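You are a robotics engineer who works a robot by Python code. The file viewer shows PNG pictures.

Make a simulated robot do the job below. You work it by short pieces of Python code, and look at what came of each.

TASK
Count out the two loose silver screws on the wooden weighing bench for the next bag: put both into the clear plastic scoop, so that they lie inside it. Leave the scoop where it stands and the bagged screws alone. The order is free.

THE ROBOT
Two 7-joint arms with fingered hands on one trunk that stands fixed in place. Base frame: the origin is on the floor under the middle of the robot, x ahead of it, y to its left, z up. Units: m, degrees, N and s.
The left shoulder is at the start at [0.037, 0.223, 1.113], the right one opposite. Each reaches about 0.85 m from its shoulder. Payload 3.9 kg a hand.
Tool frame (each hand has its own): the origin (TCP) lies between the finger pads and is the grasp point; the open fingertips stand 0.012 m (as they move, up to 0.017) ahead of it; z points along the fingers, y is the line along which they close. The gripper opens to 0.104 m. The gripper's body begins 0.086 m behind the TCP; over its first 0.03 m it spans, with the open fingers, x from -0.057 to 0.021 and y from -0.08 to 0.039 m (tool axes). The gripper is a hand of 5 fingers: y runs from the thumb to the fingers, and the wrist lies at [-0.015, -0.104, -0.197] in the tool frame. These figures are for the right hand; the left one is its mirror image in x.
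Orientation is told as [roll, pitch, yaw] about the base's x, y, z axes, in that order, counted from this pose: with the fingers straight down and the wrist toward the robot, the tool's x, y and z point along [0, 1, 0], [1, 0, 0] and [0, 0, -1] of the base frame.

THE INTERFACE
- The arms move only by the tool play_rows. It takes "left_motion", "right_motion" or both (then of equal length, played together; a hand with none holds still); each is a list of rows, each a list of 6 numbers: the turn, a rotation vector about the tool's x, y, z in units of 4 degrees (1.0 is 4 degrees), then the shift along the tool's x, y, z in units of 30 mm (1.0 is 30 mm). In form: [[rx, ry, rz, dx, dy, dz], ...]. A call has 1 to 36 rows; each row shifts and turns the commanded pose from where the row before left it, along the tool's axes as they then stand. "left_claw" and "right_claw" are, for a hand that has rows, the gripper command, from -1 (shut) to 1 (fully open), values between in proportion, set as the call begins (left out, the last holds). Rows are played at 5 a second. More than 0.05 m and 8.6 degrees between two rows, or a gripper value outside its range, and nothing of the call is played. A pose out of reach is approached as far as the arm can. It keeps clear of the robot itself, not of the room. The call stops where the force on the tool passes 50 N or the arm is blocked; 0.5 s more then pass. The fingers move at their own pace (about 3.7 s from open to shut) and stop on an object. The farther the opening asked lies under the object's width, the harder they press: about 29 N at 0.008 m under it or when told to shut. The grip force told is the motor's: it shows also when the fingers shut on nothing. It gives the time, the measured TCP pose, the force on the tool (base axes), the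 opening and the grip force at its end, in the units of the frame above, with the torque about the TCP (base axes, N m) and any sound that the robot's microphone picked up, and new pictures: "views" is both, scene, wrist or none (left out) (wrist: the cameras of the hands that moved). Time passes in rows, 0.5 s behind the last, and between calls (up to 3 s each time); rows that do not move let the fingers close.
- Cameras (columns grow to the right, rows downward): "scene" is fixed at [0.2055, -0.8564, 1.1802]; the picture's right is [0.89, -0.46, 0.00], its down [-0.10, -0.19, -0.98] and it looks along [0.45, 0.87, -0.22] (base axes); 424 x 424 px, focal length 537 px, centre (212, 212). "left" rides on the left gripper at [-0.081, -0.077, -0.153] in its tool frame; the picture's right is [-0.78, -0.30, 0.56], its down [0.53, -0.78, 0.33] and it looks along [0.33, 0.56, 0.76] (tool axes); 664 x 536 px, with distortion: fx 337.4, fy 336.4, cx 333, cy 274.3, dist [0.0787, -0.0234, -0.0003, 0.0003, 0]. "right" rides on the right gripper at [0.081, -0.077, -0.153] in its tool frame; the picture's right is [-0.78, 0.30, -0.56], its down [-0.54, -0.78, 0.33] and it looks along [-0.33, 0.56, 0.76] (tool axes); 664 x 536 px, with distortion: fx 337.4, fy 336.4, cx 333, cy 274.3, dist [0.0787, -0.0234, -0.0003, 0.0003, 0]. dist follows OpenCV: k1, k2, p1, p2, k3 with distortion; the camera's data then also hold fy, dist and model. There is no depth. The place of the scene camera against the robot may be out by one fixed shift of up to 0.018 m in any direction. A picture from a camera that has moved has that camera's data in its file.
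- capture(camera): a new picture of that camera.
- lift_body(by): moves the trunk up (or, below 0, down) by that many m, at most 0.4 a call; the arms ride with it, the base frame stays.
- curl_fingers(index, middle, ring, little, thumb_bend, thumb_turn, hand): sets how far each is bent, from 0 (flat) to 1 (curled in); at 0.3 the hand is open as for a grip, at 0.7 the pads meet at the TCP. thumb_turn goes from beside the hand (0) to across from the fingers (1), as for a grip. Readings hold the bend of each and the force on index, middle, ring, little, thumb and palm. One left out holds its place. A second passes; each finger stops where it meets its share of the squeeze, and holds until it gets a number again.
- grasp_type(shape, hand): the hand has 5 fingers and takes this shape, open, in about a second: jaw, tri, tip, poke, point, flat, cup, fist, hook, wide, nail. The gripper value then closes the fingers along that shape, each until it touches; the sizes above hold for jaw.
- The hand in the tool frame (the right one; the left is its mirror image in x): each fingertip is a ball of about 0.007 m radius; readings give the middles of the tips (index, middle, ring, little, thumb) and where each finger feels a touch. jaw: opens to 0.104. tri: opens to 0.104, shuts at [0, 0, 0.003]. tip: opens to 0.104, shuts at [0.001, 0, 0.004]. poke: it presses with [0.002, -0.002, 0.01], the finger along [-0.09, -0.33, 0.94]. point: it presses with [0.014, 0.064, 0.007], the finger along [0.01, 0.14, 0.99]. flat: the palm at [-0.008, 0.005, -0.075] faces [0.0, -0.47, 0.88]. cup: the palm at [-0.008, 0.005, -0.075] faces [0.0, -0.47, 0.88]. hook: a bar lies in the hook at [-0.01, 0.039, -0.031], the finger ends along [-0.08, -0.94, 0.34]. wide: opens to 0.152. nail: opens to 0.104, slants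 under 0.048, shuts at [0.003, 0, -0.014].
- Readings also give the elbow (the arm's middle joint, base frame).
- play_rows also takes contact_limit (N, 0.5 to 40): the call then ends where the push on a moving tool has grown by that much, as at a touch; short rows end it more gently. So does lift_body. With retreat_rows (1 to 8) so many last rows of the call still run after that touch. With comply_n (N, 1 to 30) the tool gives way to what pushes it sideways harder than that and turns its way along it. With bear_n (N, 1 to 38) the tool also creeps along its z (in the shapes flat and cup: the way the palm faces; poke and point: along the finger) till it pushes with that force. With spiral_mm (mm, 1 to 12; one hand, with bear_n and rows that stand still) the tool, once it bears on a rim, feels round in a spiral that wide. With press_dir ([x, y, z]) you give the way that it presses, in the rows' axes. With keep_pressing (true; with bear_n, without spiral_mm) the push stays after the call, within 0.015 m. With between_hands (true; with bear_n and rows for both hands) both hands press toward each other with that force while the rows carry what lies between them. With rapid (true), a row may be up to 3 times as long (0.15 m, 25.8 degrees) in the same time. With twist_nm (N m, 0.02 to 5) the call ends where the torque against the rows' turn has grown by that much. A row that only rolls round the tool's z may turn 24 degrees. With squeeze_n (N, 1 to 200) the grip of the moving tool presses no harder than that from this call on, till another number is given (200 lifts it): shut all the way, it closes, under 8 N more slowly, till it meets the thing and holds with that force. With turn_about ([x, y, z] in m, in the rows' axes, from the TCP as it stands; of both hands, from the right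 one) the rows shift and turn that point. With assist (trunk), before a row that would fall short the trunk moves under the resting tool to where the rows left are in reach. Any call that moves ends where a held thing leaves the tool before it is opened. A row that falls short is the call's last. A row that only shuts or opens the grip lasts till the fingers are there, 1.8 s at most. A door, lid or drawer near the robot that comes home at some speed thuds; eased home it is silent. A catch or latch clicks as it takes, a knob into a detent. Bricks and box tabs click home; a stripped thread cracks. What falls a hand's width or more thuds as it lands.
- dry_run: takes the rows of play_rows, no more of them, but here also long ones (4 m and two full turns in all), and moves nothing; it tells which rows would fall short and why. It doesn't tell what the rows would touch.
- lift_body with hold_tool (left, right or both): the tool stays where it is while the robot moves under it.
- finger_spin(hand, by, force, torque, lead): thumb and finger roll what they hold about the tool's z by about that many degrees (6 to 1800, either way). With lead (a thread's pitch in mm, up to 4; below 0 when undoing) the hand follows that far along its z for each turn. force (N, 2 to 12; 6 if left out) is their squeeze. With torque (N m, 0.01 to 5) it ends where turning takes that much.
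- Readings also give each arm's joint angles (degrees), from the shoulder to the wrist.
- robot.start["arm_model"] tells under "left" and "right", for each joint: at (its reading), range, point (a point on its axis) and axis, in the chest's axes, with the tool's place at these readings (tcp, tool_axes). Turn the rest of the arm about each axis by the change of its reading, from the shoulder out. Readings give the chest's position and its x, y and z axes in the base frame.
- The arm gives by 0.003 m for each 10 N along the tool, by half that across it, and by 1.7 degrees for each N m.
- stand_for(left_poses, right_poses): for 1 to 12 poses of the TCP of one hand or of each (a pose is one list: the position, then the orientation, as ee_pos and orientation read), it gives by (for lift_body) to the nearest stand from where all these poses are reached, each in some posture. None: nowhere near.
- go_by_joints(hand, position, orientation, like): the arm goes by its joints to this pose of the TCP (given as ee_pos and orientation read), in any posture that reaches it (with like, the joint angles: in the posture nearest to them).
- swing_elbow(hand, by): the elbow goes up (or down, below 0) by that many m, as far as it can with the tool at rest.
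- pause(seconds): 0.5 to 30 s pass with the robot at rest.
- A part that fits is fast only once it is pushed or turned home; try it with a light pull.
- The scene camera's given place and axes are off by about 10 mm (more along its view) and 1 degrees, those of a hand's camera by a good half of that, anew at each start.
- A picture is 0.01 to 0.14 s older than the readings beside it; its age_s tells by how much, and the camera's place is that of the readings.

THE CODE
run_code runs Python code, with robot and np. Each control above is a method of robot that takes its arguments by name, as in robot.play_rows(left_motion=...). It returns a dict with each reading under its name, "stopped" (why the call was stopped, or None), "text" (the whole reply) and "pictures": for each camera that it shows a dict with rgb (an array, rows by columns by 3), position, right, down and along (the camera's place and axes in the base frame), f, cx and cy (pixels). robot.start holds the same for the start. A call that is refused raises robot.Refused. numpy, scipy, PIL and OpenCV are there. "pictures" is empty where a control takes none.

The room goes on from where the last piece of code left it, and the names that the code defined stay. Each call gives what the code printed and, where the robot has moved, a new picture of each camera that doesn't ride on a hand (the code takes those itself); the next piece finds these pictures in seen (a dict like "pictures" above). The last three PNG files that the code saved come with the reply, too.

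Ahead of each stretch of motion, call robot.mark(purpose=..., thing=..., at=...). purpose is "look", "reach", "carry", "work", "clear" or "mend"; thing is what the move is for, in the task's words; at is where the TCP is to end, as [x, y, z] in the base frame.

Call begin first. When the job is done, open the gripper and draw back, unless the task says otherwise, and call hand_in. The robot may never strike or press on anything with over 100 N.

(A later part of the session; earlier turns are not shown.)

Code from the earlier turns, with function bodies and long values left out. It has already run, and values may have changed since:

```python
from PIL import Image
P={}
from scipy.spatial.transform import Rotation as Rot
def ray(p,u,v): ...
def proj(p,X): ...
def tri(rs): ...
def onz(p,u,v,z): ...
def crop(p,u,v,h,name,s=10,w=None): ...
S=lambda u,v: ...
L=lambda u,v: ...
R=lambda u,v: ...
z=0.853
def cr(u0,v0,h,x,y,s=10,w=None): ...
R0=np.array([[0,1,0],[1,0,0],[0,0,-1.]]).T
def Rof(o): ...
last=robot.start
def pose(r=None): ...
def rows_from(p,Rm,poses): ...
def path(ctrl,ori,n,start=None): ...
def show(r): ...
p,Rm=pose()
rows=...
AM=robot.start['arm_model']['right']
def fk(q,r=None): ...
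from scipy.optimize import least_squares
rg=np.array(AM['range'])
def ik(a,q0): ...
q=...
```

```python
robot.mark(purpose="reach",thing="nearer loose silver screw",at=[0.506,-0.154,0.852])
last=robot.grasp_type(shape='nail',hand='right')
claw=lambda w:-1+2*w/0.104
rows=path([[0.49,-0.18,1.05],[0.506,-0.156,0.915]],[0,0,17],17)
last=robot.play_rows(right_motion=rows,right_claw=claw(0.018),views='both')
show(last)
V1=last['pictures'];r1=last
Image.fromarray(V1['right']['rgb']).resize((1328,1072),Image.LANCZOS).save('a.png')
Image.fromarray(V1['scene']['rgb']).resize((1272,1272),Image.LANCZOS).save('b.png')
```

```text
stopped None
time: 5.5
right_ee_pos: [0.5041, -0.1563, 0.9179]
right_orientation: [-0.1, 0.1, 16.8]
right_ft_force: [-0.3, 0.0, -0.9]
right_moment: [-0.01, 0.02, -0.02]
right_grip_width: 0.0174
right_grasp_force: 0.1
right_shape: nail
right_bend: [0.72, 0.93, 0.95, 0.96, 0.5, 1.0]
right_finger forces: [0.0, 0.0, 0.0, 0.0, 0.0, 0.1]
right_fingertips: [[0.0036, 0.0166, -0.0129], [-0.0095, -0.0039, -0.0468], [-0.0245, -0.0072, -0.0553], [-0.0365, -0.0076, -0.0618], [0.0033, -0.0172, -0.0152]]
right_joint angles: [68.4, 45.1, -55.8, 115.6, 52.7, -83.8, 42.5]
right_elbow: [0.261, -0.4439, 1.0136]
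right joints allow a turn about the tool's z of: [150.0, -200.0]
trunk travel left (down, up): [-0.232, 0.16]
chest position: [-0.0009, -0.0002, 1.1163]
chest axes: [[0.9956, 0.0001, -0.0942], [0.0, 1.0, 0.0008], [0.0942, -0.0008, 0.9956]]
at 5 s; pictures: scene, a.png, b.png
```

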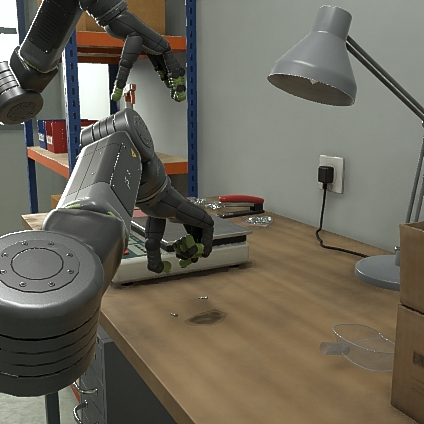

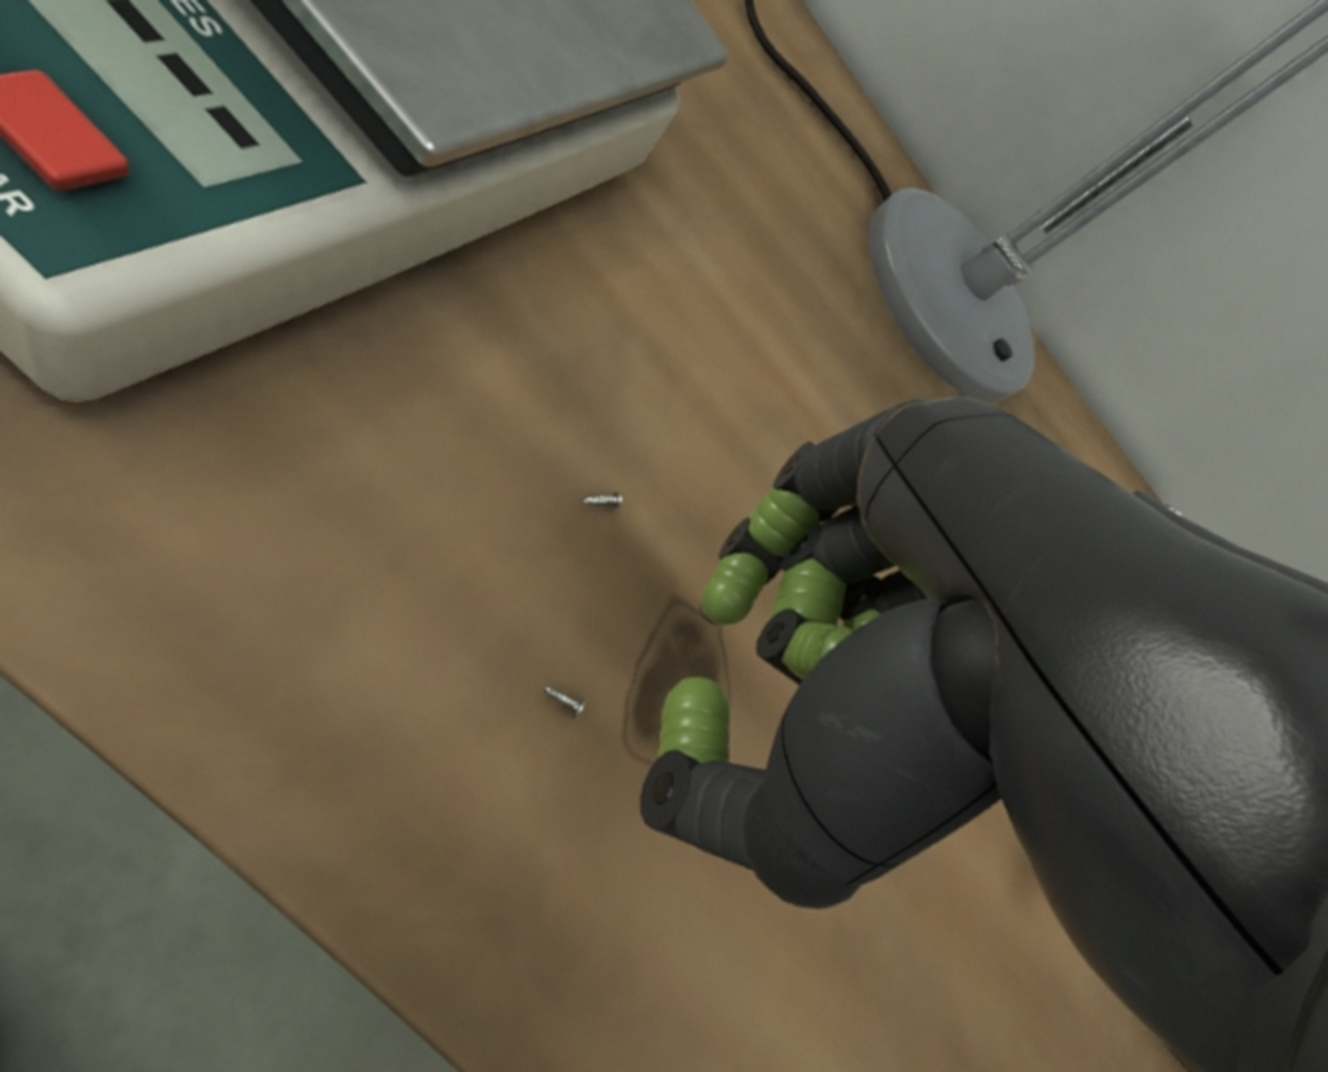

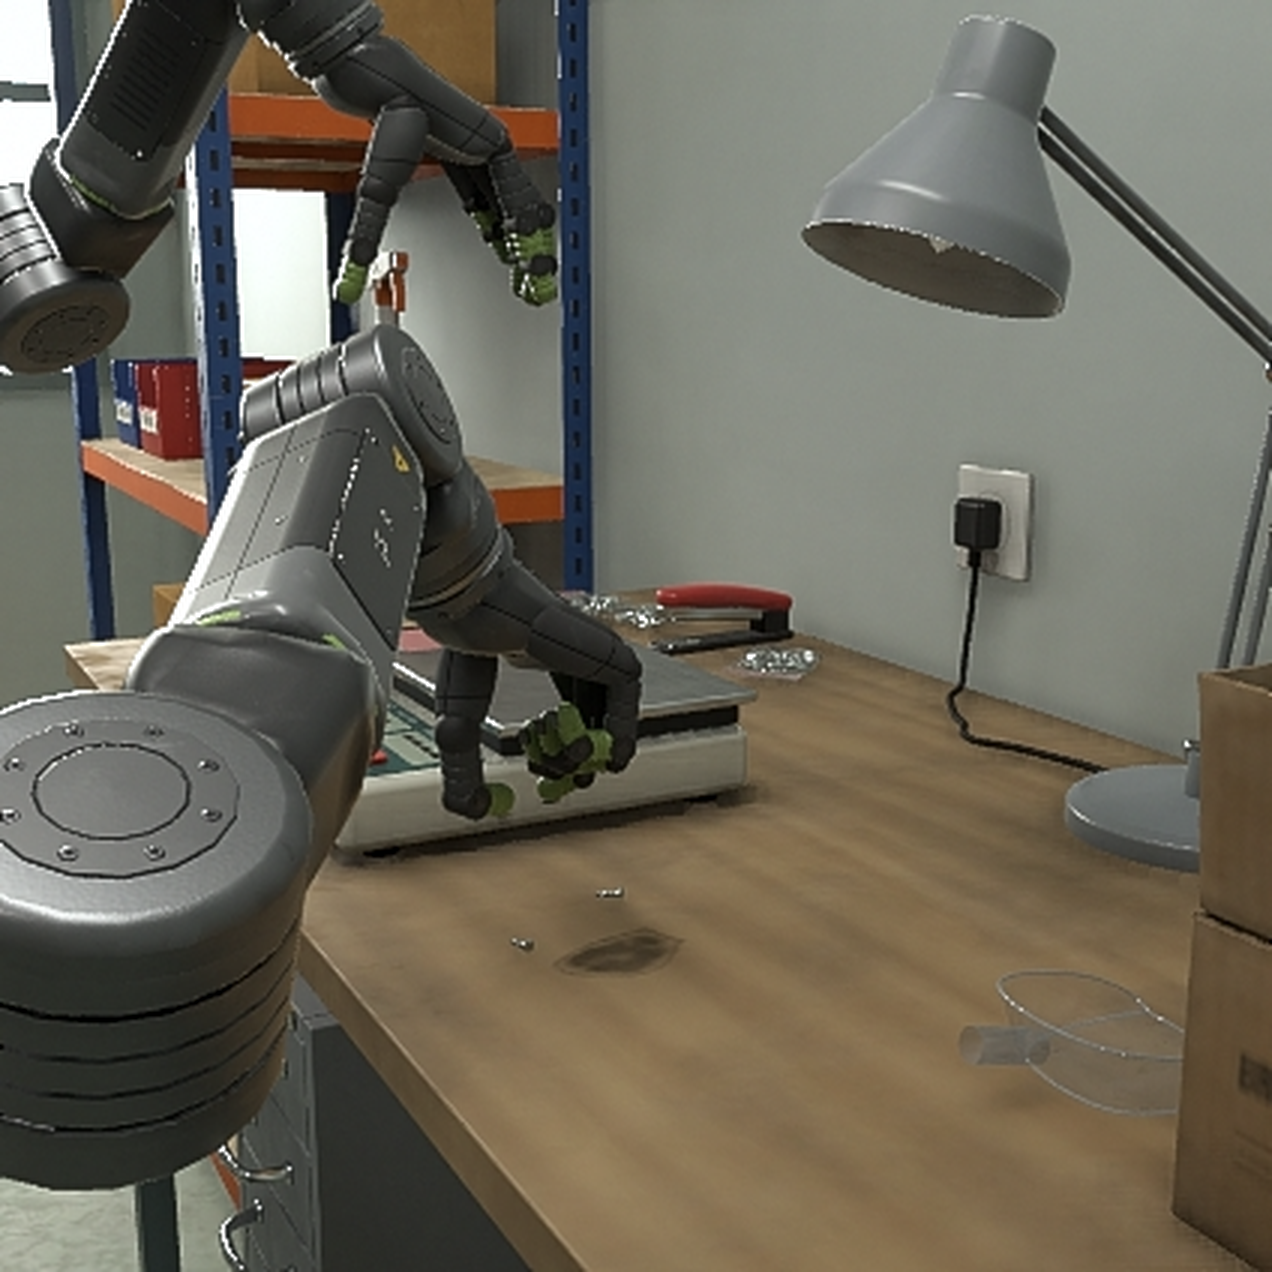

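```python
from PIL import ImageDraw
def tips(r):
    p,Rm=pose(r);return [p+Rm@np.array(t) for t in r['right_fingertips']]
def overlay(pic,u,v,h,s,balls,name,w=None):
    w=w or h
    im=crop(pic,u,v,h,None,s,w);d=ImageDraw.Draw(im)
    for X,rad in balls:
        n=X-pic['position'];n/=np.linalg.norm(n);a=np.cross(n,[0,0,1]);a/=np.linalg.norm(a);b=np.cross(n,a)
        for Y in [X]+[X+rad*(np.cos(t)*a+np.sin(t)*b) for t in np.linspace(0,6.283,30)]:
            x,y=(proj(pic,Y)-[int(u-w),int(v-h)]+.5)*s
            d.ellipse([x-1.5,y-1.5,x+1.5,y+1.5],fill='red')
    im.save(name)
overlay(V1['right'],335,335,70,8,[(t,.007) for t in tips(r1)],'a.png',80)
overlay(P['right'],350,360,130,5,[(t,.007) for t in tips(robot.start)],'b.png',90)
overlay(V1['scene'],180,280,45,12,[(t,.007) for t in tips(r1)],'c.png')
R1=lambda u,v:ray(V1['right'],(u+.5)/2-.5,(v+.5)/2-.5)
print('B',tri([R1(564,700),R(164,395)]))
print('A',tri([R1(603,500),R(176,277)]))
print('btn',tri([R1(1003,349),R(567,144)]))
print('stain tip',tri([R1(675,598),R(253,336)]))
```

```text
B (array([ 0.5067, -0.1541,  0.8539]), [0.00029624103355854606, 0.00029624103355839173])
A (array([ 0.5783, -0.1133,  0.8543]), [0.000546820799515593, 0.0005468207995154543])
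btn (array([ 0.9198, -0.2316,  0.8776]), [0.0011479905539063275, 0.001147990553906058])
stain tip (array([ 0.5722, -0.1626,  0.8546]), [0.0002041985794926924, 0.00020419857949259939])
at 5 s; pictures: a.png, b.png, c.png
```

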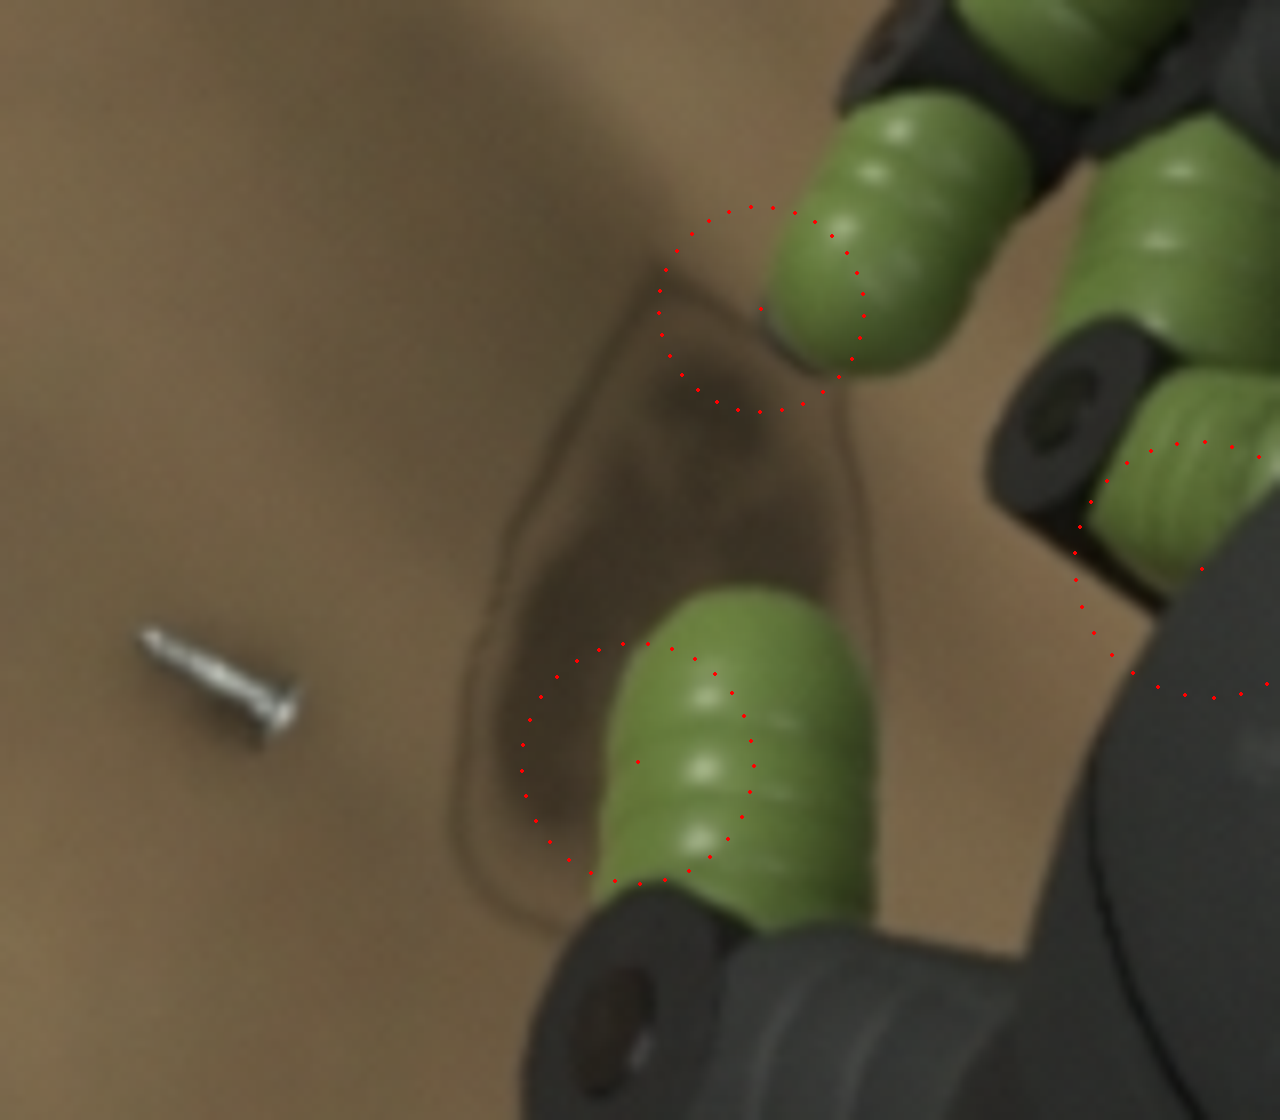

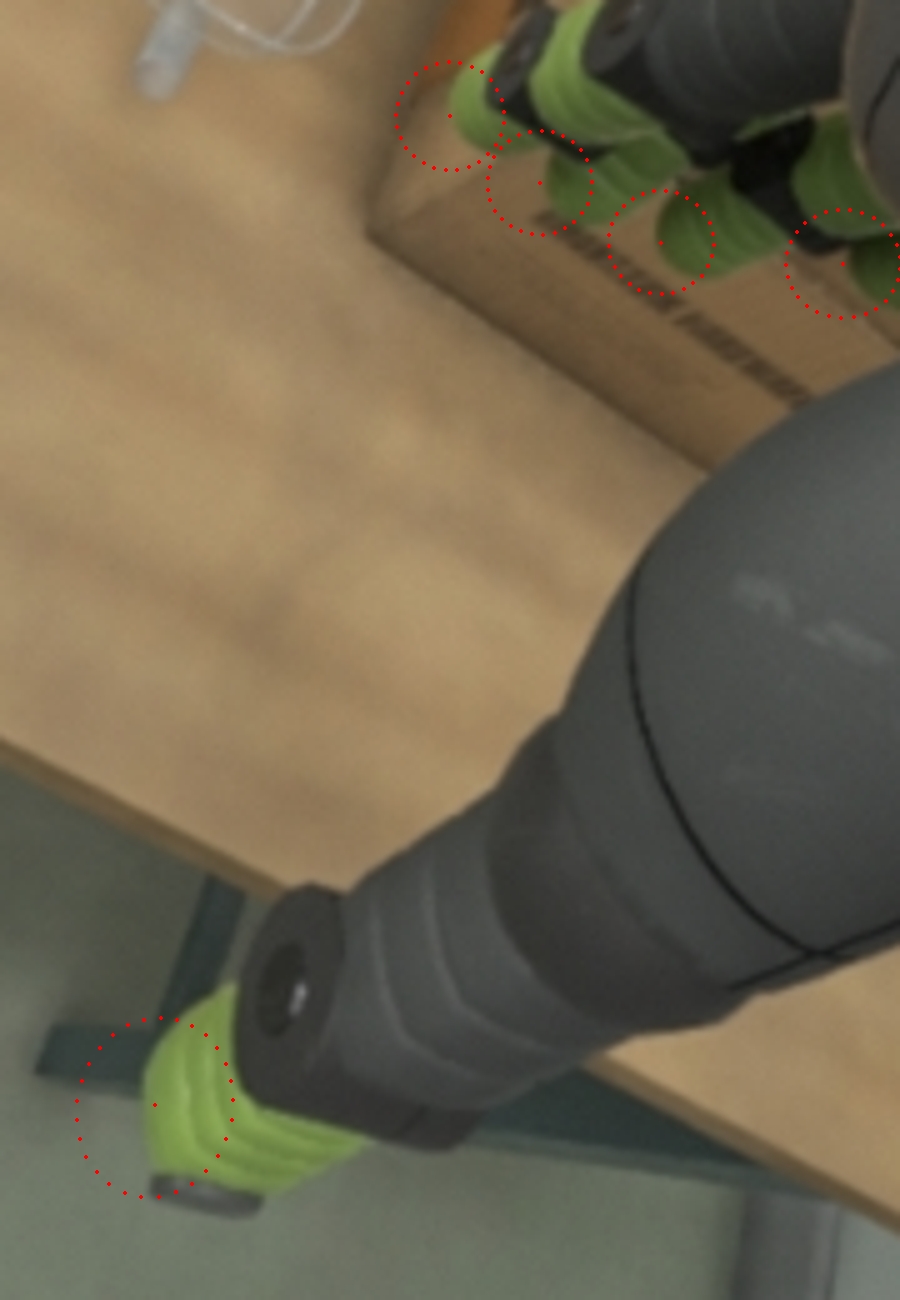

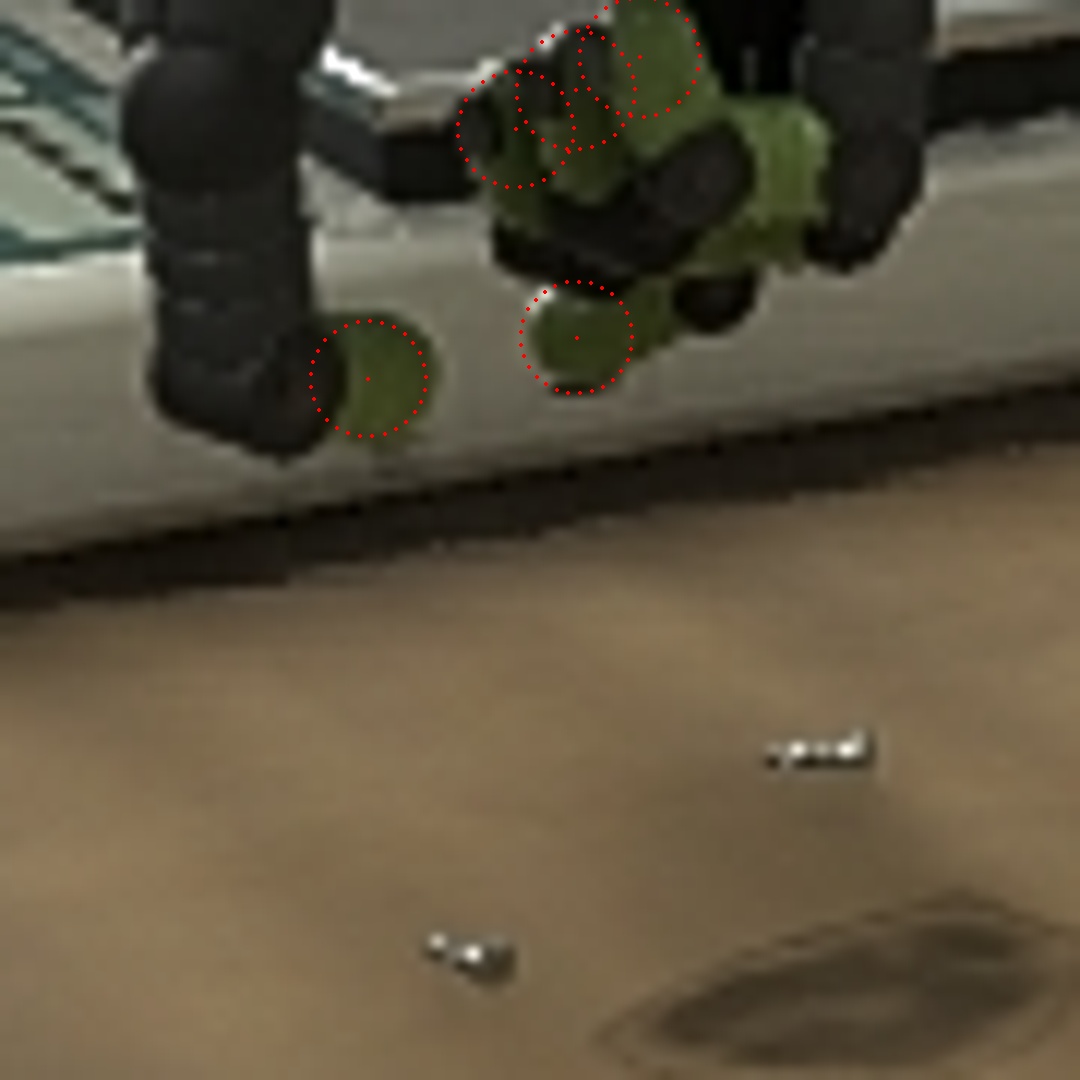

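```python
feat={
'A':{'s':(203,297.3),'l':(594.8,308.8),'r0':(87.8,138.3),'r1':(301.3,249.8)},
'B':{'s':(173.7,314),'r0':(81.8,197.3),'r1':(281.8,349.8)},
'btn':{'l':(512.3,78.3),'r0':(283.3,71.8),'r1':(501.3,174.3)},
'stain':{'s':(227.5,312.7),'l':(648.5,290),'r0':(126.3,167.8),'r1':(337.3,298.8)},
'pl1':{'s':(252,230.7),'l':(427.3,238.8),'r1':(362.5,27.5)},
'pl2':{'s':(166.3,242.3),'l':(503.3,355.8),'r1':(214,77)},
'pan1':{'s':(116,259.5),'l':(556.5,451),'r1':(23.5,138.5)},
'pan2':{'s':(160,253),'l':(502,368.5),'r1':(181.5,90.5)},
}
PIC={'s':P['scene'],'l':P['left'],'r0':P['right'],'r1':V1['right'],'s1':V1['scene']}
def sheet(feat,name,h=14,s=8):
    cams=list(dict.fromkeys(c for f in feat.values() for c in f))
    W=Image.new('RGB',(len(feat)*2*h*s,len(cams)*2*h*s))
    for i,(n,f) in enumerate(feat.items()):
        for c,(u,v) in f.items():
            im=crop(PIC[c],u,v,h,None,s);d=ImageDraw.Draw(im)
            x,y=(u-int(u-h)+.5)*s,(v-int(v-h)+.5)*s
            d.ellipse([x-2,y-2,x+2,y+2],fill='red');d.text((2,2),n+' '+c,fill='cyan')
            W.paste(im,(i*2*h*s,cams.index(c)*2*h*s))
    W.save(name)
sheet(feat,'a.png',12,8)
overlay(P['scene'],145,120,40,8,[(t,.007) for t in tips(robot.start)]+[(np.array(robot.start['left_ee_pos'])+Rof(robot.start['left_orientation'])@np.array(t),.007) for t in robot.start['left_fingertips']],'b.png',90)
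```

```text
at 5 s; pictures: a.png, b.png
```

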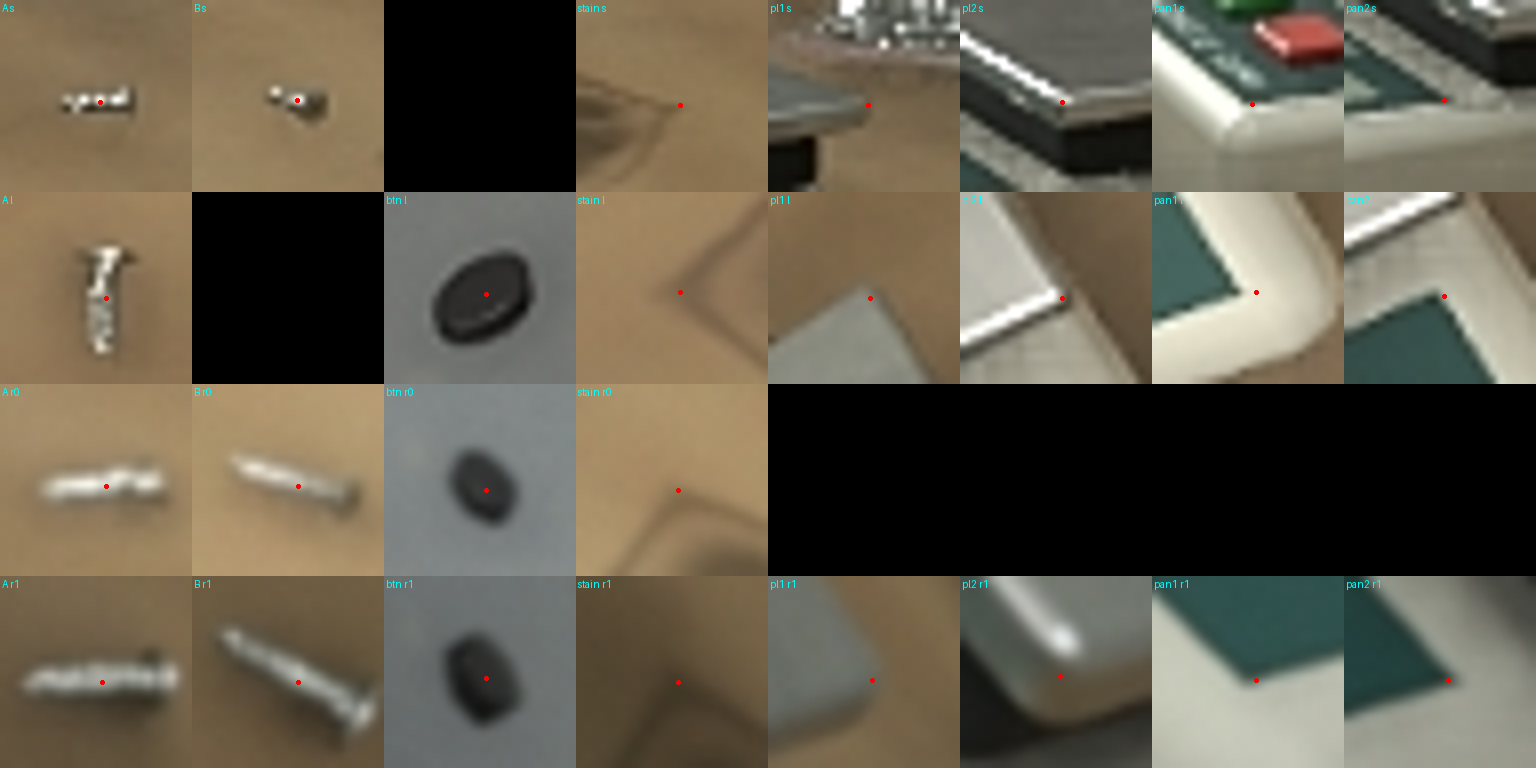

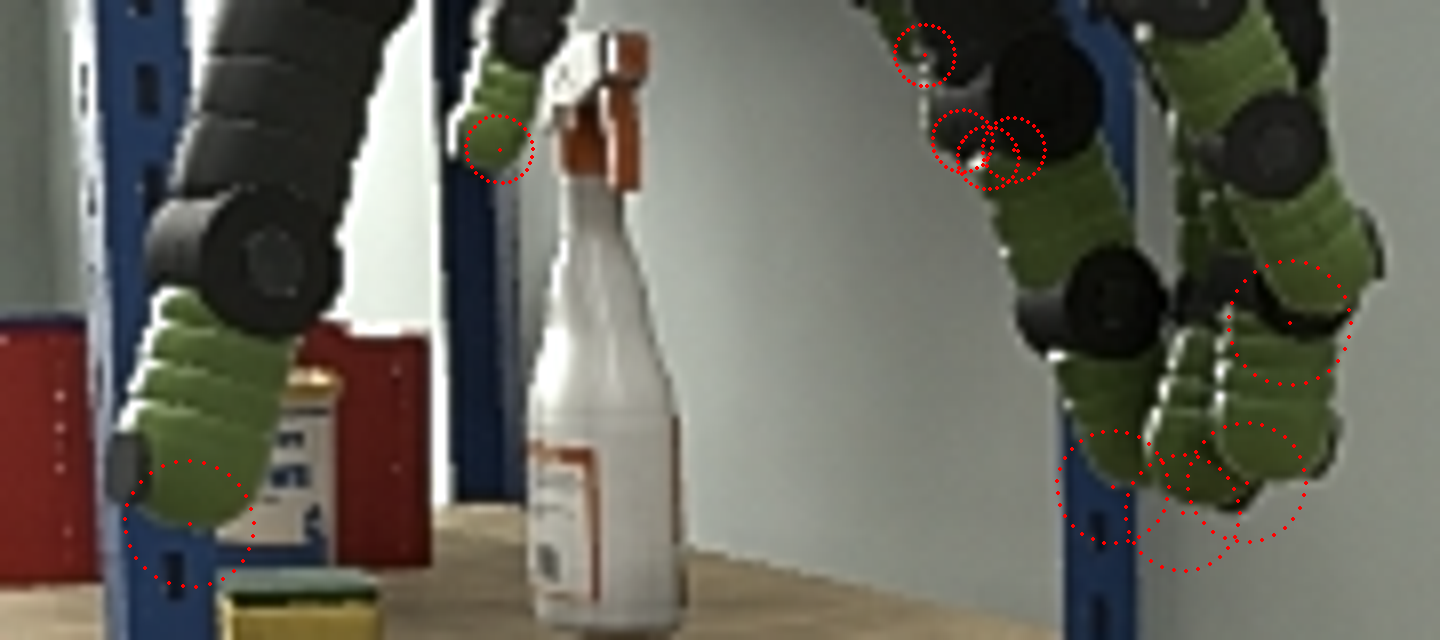

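```python
feat['A']['l']=(594.4,308.8);feat['A']['r1']=(301.3,249.6)
feat['pan1']={'s':(116.3,259.3),'l':(554.6,451),'r1':(22.7,139.2)}
feat['pan2']={'s':(160.3,253),'l':(501.7,367.8),'r1':(183,90.8)}
feat['pl1']={'s':(252,230.2),'l':(427,237.5),'r1':(363.5,26)}
feat['pl2']={'s':(166.5,242.3),'l':(503,355.5),'r1':(214.5,74.5)}
feat['btn']['l']=(511.9,78.7)
feat['stain']['l']=(647.7,290);feat['stain']['r1']=(337.3,297.8)
feat['box']={'s':(390.3,402.3),'r0':(333.8,275.3)}
feat['lip']={'s':cr(362,345,45,800,372,w=60),'r0':cr(310,215,50,365,235)}
t0=tips(robot.start);t1=tips(r1)
tl=[np.array(robot.start['left_ee_pos'])+Rof(robot.start['left_orientation'])@np.array(t) for t in robot.start['left_fingertips']]
known=[('r1',t1[0],cr(335,335,70,868,280,8,80),1.5),('r1',t1[4],cr(335,335,70,742,722,8,80),1.5),
('r0',t0[0],cr(350,360,130,503,100,5,90),1.5),('r0',t0[1],cr(350,360,130,597,172,5,90),1.5),('r0',t0[2],cr(350,360,130,710,226,5,90),1.5),('r0',t0[4],cr(350,360,130,228,1092,5,90),2.5),
('s',t1[0],cr(180,280,45,582,340,12),.7),('s',t1[4],cr(180,280,45,374,377,12),.7),
('s',t0[4],cr(145,120,40,197,462,8,90),1),('s',t0[0],cr(145,120,40,1130,435,8,90),1.2),('s',t0[2],cr(145,120,40,1268,428,8,90),1),('s',t0[3],cr(145,120,40,1315,258,8,90),1),('s',tl[4],cr(145,120,40,488,135,8,90),.8)]
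def corr(p,x):
    M=np.array([p['right'],p['down'],p['along']]).T
    M2=M@Rot.from_rotvec(np.radians(x[3:6])).as_matrix()
    q=dict(p);q['position']=p['position']+M@x[:3]/1000;q['right'],q['down'],q['along']=M2.T
    return q
ci={'s':0,'l':1,'r':2}
def ba(extra=None):
    names=list(feat)
    X0=np.concatenate([tri([ray(PIC[c],*uv) for c,uv in feat[n].items()])[0] for n in names])*1000
    def f(x,verbose=False):
        C={c:corr(p,x[6*ci[c[0]]:6*ci[c[0]]+6]) for c,p in PIC.items()}
        res=list(x[:18]/np.array([8,8,12,1,1,1]+[4,4,6,.5,.5,.5]*2))
        X={n:x[18+3*i:21+3*i]/1000 for i,n in enumerate(names)}
        for n in names:
            for c,uv in feat[n].items():
                e=proj(C[c],X[n])-uv;res+=list(e/(1.5 if n[:2]=='pl' else .6 if c[0]=='s' else 1))
                if verbose:print(n,c,e.round(1),end='; ')
        for c,Y,uv,sg in known:
            e=proj(C[c],Y)-uv;res+=list(e/sg)
            if verbose:print(c,e.round(1),end='; ')
        res+=[(X['A'][2]-X['B'][2])/.0005,(X['A'][2]-.0022-X['stain'][2])/.0007,(X['box'][2]-X['stain'][2])/.001]
        if extra:res+=extra(X)
        return (C,X) if verbose else np.array(res)
    s=least_squares(f,np.r_[np.zeros(18),X0],loss='soft_l1',f_scale=2)
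    C,X=f(s.x,True);print();print(s.x[:18].reshape(3,6).round(2))
    sd=np.sqrt(np.diag(np.linalg.inv(s.jac.T@s.jac)))
    for i,n in enumerate(names):print(n,X[n],sd[18+3*i:21+3*i].round(1))
    return C,X,s.x[:18].reshape(3,6)
C,X,off=ba()
zs=X['B'][2]
t=onz(C['r1'],*cr(335,335,70,140,632,8,80),zs-.001);h=onz(C['r1'],*cr(335,335,70,283,715,8,80),zs+.001)
print('B',t,h,np.linalg.norm(t-h),np.degrees(np.arctan2(*(h-t)[1::-1])))
t=onz(C['l'],*cr(595,309,20,393,540,20),zs-.001);h=onz(C['l'],*cr(595,309,20,408,290,20),zs+.001)
print('A',t,h,np.linalg.norm(t-h),np.degrees(np.arctan2(*(h-t)[1::-1])))
```

```text
A s [0.5 0.4]; A l [-0.1  0.4]; A r0 [-0.2 -0. ]; A r1 [-0.3  0.1]; B s [-0.1  0.3]; B r0 [-0.  -0.3]; B r1 [ 0.1 -0. ]; btn l [ 0.4 -0.1]; btn r0 [ 0.2 -0.3]; btn r1 [-0.4 -0.2]; stain s [-11.2  -2.6]; stain l [-0.7 -0.8]; stain r0 [1.6 0.6]; stain r1 [0.6 0.3]; pl1 s [-0.3  0.2]; pl1 l [ 0.1 -0.4]; pl1 r1 [-0.1 -0.1]; pl2 s [0.4 0.1]; pl2 l [ 0.2 -0.1]; pl2 r1 [-0.1 -0.1]; pan1 s [-0.1  0.2]; pan1 l [0.1 0.1]; pan1 r1 [ 0.1 -0.2]; pan2 s [ 1.  -0.2]; pan2 l [0.4 0.5]; pan2 r1 [-0.4  0. ]; box s [0.2 0.2]; box r0 [-1.6 -0. ]; lip s [-0.  0.]; lip r0 [ 0. -0.]; r1 [-0.9  0.1]; r1 [0.7 1.4]; r0 [ 0.1 -0.1]; r0 [-1. -1.]; r0 [0.8 0.3]; r0 [-0.2 -0.7]; s [ 0.  -0.5]; s [-0.1 -0.2]; s [-0.5  0.5]; s [0.2 0.2]; s [ 0.3 -0.3]; s [0.1 0.2]; s [0.  0.8]; 
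[[-6.87 11.15 10.84  0.68  0.41  0.27]
 [ 3.18 -0.32 -3.57  0.14  0.21 -0.21]
 [-5.87  2.22  1.36  0.06 -0.26  0.01]]
A [ 0.5716 -0.1097  0.853 ] [1.  0.8 1. ]
B [ 0.5011 -0.1503  0.853 ] [0.8 0.7 1. ]
btn [ 0.9162 -0.2267  0.8714] [4.4 2.  2.7]
stain [ 0.5687 -0.1594  0.8501] [1.2 0.9 1.1]
pl1 [ 0.726  -0.0067  0.925 ] [2.9 1.6 1.8]
pl2 [ 0.5525 -0.0066  0.9238] [1.6 1.4 1.8]
pan1 [0.4633 0.0032 0.9029] [0.8 1.4 1.5]
pan2 [0.5454 0.003  0.9034] [1.2 1.2 1.4]
box [ 0.6106 -0.4748  0.851 ] [2.  1.6 1.4]
lip [ 0.7198 -0.3518  0.8519] [2.4 1.8 1.8]
B [ 0.4996 -0.1424  0.852 ] [ 0.5028 -0.1563  0.854 ] 0.014307831519309947 -77.21819142772227
A [ 0.5659 -0.1056  0.852 ] [ 0.577  -0.1141  0.854 ] 0.014106232259723236 -37.52080425640316
at 5 s; pictures: none, as the robot has not moved
```

```python
del feat['stain']['s']
C,X,off=ba()
mid=np.array([0.0035,-0.0003,0])
oriB=[0,0,14]
tgt=X['B']-Rof(oriB)@mid;tgt[2]=0.8495
print(tgt)
rows=path([tgt+[0,0,.03],tgt],oriB,8)+[[0]*6]
last=robot.play_rows(right_motion=rows,views='both')
show(last)
V2=last['pictures'];r2=last
c2=corr(V2['right'],off[2]);tt=tips(r2);m=(tt[0]+tt[4])/2;m[2]=X['B'][2]
overlay(c2,345,335,50,10,[(tt[0],.007),(tt[4],.007),(X['B'],.0005),(m,.0001)],'a.png')
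overlay(corr(V2['scene'],off[0]),175,305,35,14,[(tt[0],.007),(tt[4],.007),(X['B'],.0005)],'b.png')
print(m)
```

```text
A s [ 0.1 -0. ]; A l [0.1 0. ]; A r0 [-0. -0.]; A r1 [-0.  0.]; B s [-0.5 -0.1]; B r0 [ 0.3 -0.3]; B r1 [ 0.4 -0. ]; btn l [ 0.1 -0.1]; btn r0 [ 0.  -0.1]; btn r1 [-0.2 -0.1]; stain l [-0.3  0. ]; stain r0 [0.3 0.2]; stain r1 [-0.2  0.2]; pl1 s [-0.5  0.2]; pl1 l [-0.1 -0.5]; pl1 r1 [-0.  0.]; pl2 s [ 0.2 -0.1]; pl2 l [ 0.2 -0.2]; pl2 r1 [-0.2 -0. ]; pan1 s [-0.3  0.1]; pan1 l [ 0.1 -0.1]; pan1 r1 [ 0.1 -0.1]; pan2 s [ 0.8 -0.3]; pan2 l [0.3 0.3]; pan2 r1 [-0.4  0.1]; box s [0.1 0. ]; box r0 [-0.7  0.3]; lip s [-0.1  0.1]; lip r0 [ 0.3 -0.2]; r1 [-0.9  0. ]; r1 [0.7 1.3]; r0 [ 0.2 -0.1]; r0 [-0.9 -1. ]; r0 [0.9 0.3]; r0 [-0.2 -1. ]; s [ 0.  -0.5]; s [-0.2 -0.2]; s [-0.6  0.4]; s [0.2 0.3]; s [ 0.3 -0.2]; s [0.2 0.2]; s [0.1 0.7]; 
[[-6.59 10.89 11.25  0.67  0.39  0.21]
 [ 3.21 -0.38 -3.08  0.14  0.27 -0.06]
 [-5.71  2.25  1.12  0.06 -0.32  0.01]]
A [ 0.571  -0.1096  0.8539] [1.  0.8 1. ]
B [ 0.5008 -0.1501  0.8538] [0.9 0.7 1. ]
btn [ 0.9137 -0.2262  0.8723] [4.3 2.  2.7]
stain [ 0.5666 -0.1582  0.852 ] [1.1 0.8 1.1]
pl1 [ 0.7252 -0.0069  0.9253] [2.9 1.6 1.8]
pl2 [ 0.5522 -0.0066  0.924 ] [1.6 1.4 1.8]
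pan1 [0.4632 0.0034 0.9028] [0.8 1.3 1.5]
pan2 [0.5453 0.0031 0.9034] [1.2 1.2 1.3]
box [ 0.6099 -0.4754  0.8523] [1.9 1.5 1.3]
lip [ 0.72   -0.3515  0.8521] [2.4 1.8 1.8]
[ 0.5019 -0.1535  0.8495]
stopped None
time: 7.3
right_ee_pos: [0.5014, -0.152, 0.8487]
right_orientation: [0.2, -0.2, 14.5]
right_ft_force: [-0.1, 0.2, -0.1]
right_moment: [0.0, 0.01, 0.04]
right_grip_width: 0.0174
right_grasp_force: 0.1
right_shape: nail
right_bend: [0.72, 0.93, 0.95, 0.96, 0.5, 1.0]
right_finger forces: [0.0, 0.1, 0.1, 0.0, 0.1, 0.0]
right_fingertips: [[0.0036, 0.0166, -0.0129], [-0.0095, -0.0039, -0.0468], [-0.0245, -0.0072, -0.0553], [-0.0365, -0.0076, -0.0618], [0.0033, -0.0172, -0.0152]]
right_joint angles: [60.1, 44.9, -59.0, 115.1, 42.9, -77.6, 46.2]
right_elbow: [0.2414, -0.4425, 0.9789]
right joints allow a turn about the tool's z of: [120.0, -200.0]
trunk travel left (down, up): [-0.232, 0.16]
chest position: [-0.0008, -0.0002, 1.1163]
chest axes: [[0.9956, 0.0001, -0.0942], [0.0, 1.0, 0.0008], [0.0942, -0.0008, 0.9956]]
[ 0.5002 -0.1488  0.8538]
at 7 s; pictures: scene, a.png, b.png
```

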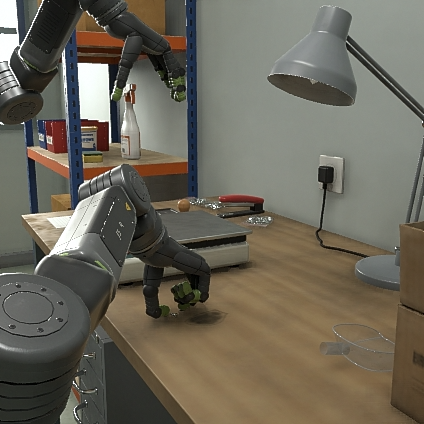

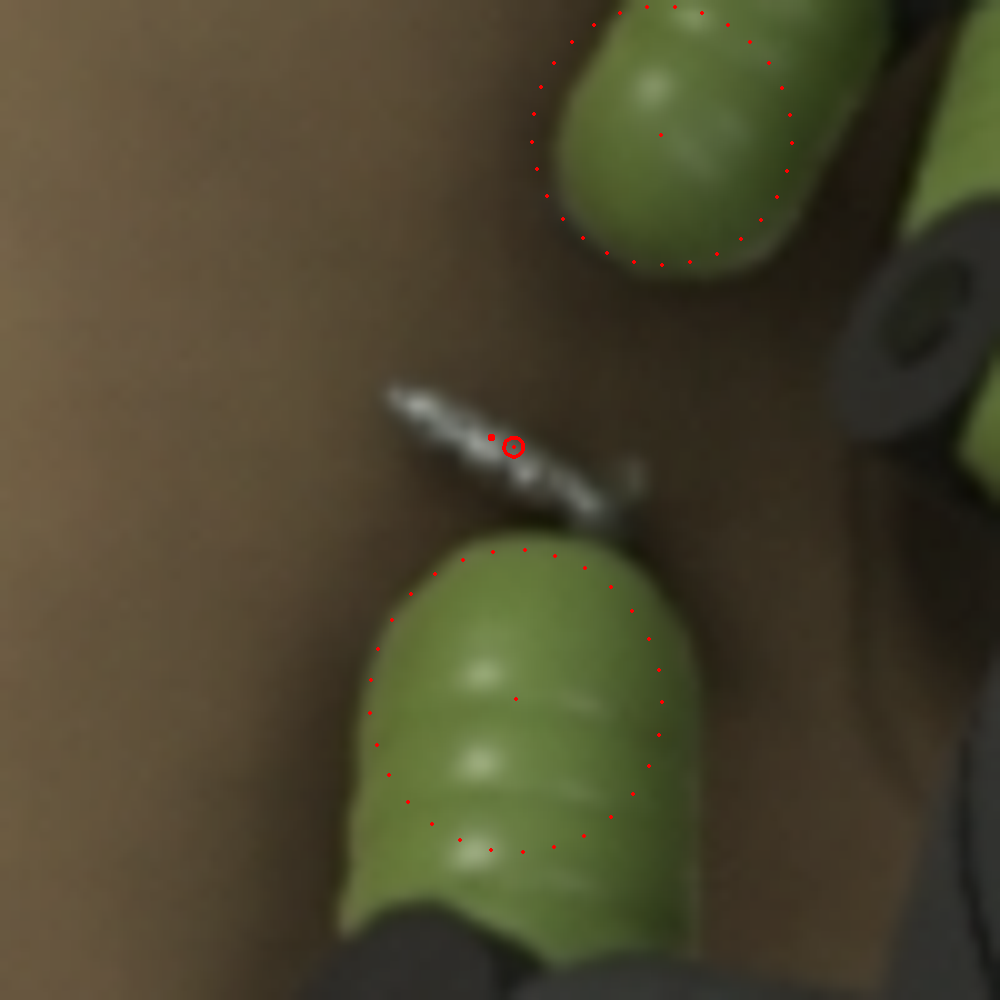

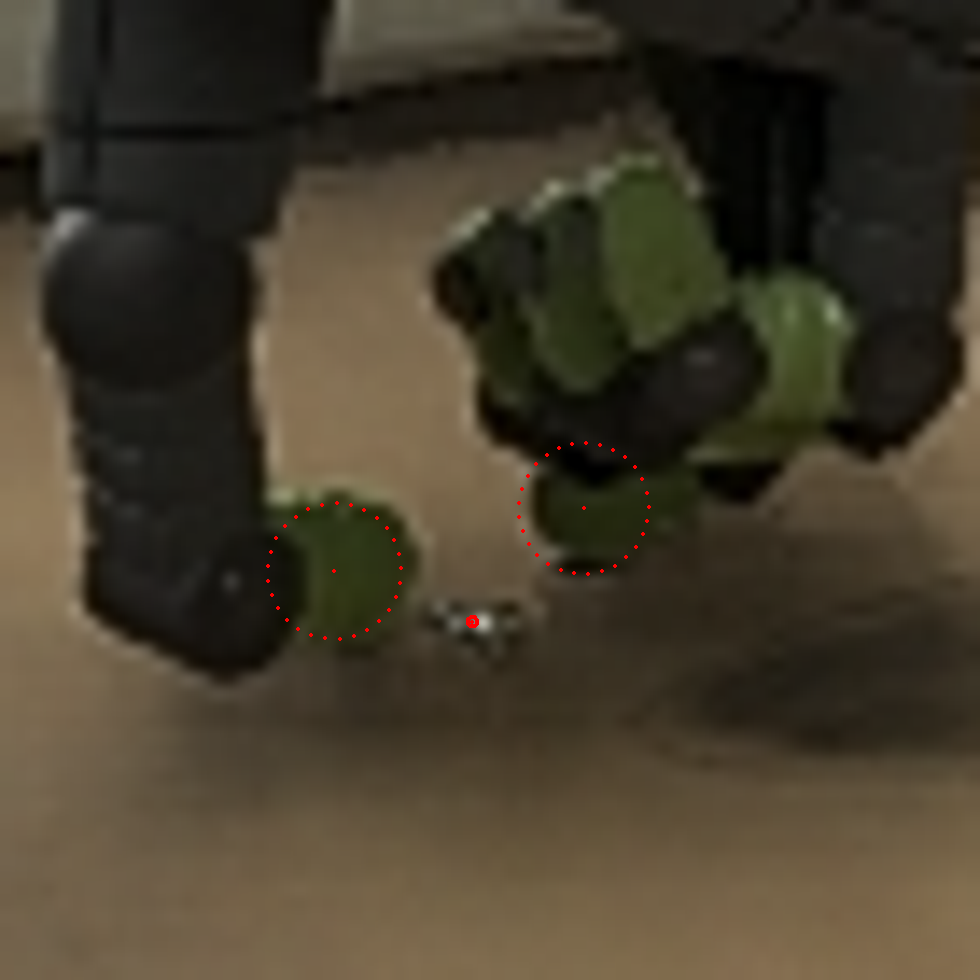

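```python
def brief(r):
    print('stopped',r['stopped'],{k[6:]:r[k] for k in ['right_ee_pos','right_orientation','right_ft_force','right_grip_width','right_grasp_force','right_finger forces']},r['right_fingertips'][0],r['right_fingertips'][4])
    print([l for l in r['text'].split('\n') if not l.startswith(('left_','right_','chest','trunk','right joints')) or 'touch' in l])
Z=[[0]*6]
last=robot.play_rows(right_motion=Z*4,bear_n=3);brief(last)
if last['right_ft_force'][2]<1.5:
    last=robot.play_rows(right_motion=Z*3,bear_n=3);brief(last)
last=robot.play_rows(right_motion=Z*6,right_claw=-1,squeeze_n=5,bear_n=3,views='both');brief(last)
V3=last['pictures'];r3=last
crop(V3['right'],345,335,50,'a.png',10);crop(V3['scene'],175,305,35,'b.png',14)
```

```text
stopped None {'ee_pos': [0.5017, -0.1524, 0.8431], 'orientation': [0.2, -0.3, 14.5], 'ft_force': [0.6, -0.1, 1.4], 'grip_width': 0.0173, 'grasp_force': 0.0, 'finger forces': [1.0, 0.0, 0.0, 0.0, 0.0, 0.0]} [0.0036, 0.0166, -0.0129] [0.0033, -0.0172, -0.0152]
['time: 8.4', 'right_touch: [[0.0075, 0.0114, -0.0059], -, -, -, -]']
stopped None {'ee_pos': [0.5013, -0.1523, 0.8427], 'orientation': [0.2, -0.3, 14.5], 'ft_force': [0.1, -0.9, 2.6], 'grip_width': 0.0179, 'grasp_force': 0.0, 'finger forces': [2.4, 0.0, 0.0, 0.0, 0.1, 0.1]} [0.0035, 0.0162, -0.0136] [0.0033, -0.0172, -0.0152]
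['time: 9.1', 'right_touch: [[0.0073, 0.012, -0.0062], -, -, -, -]']
stopped None {'ee_pos': [0.5011, -0.1516, 0.8429], 'orientation': [0.2, -0.3, 14.5], 'ft_force': [0.7, 1.5, 1.9], 'grip_width': 0.0, 'grasp_force': 4.6, 'finger forces': [6.8, 0.0, 0.1, 0.0, 4.4, 0.0]} [0.0044, 0.0045, -0.0137] [0.0027, -0.0092, -0.0162]
['time: 11.4', 'right_touch: [[0.0032, 0.0026, -0.0084], -, -, -, [0.0016, -0.0032, -0.0103]]']
at 11 s; pictures: scene, a.png, b.png
```

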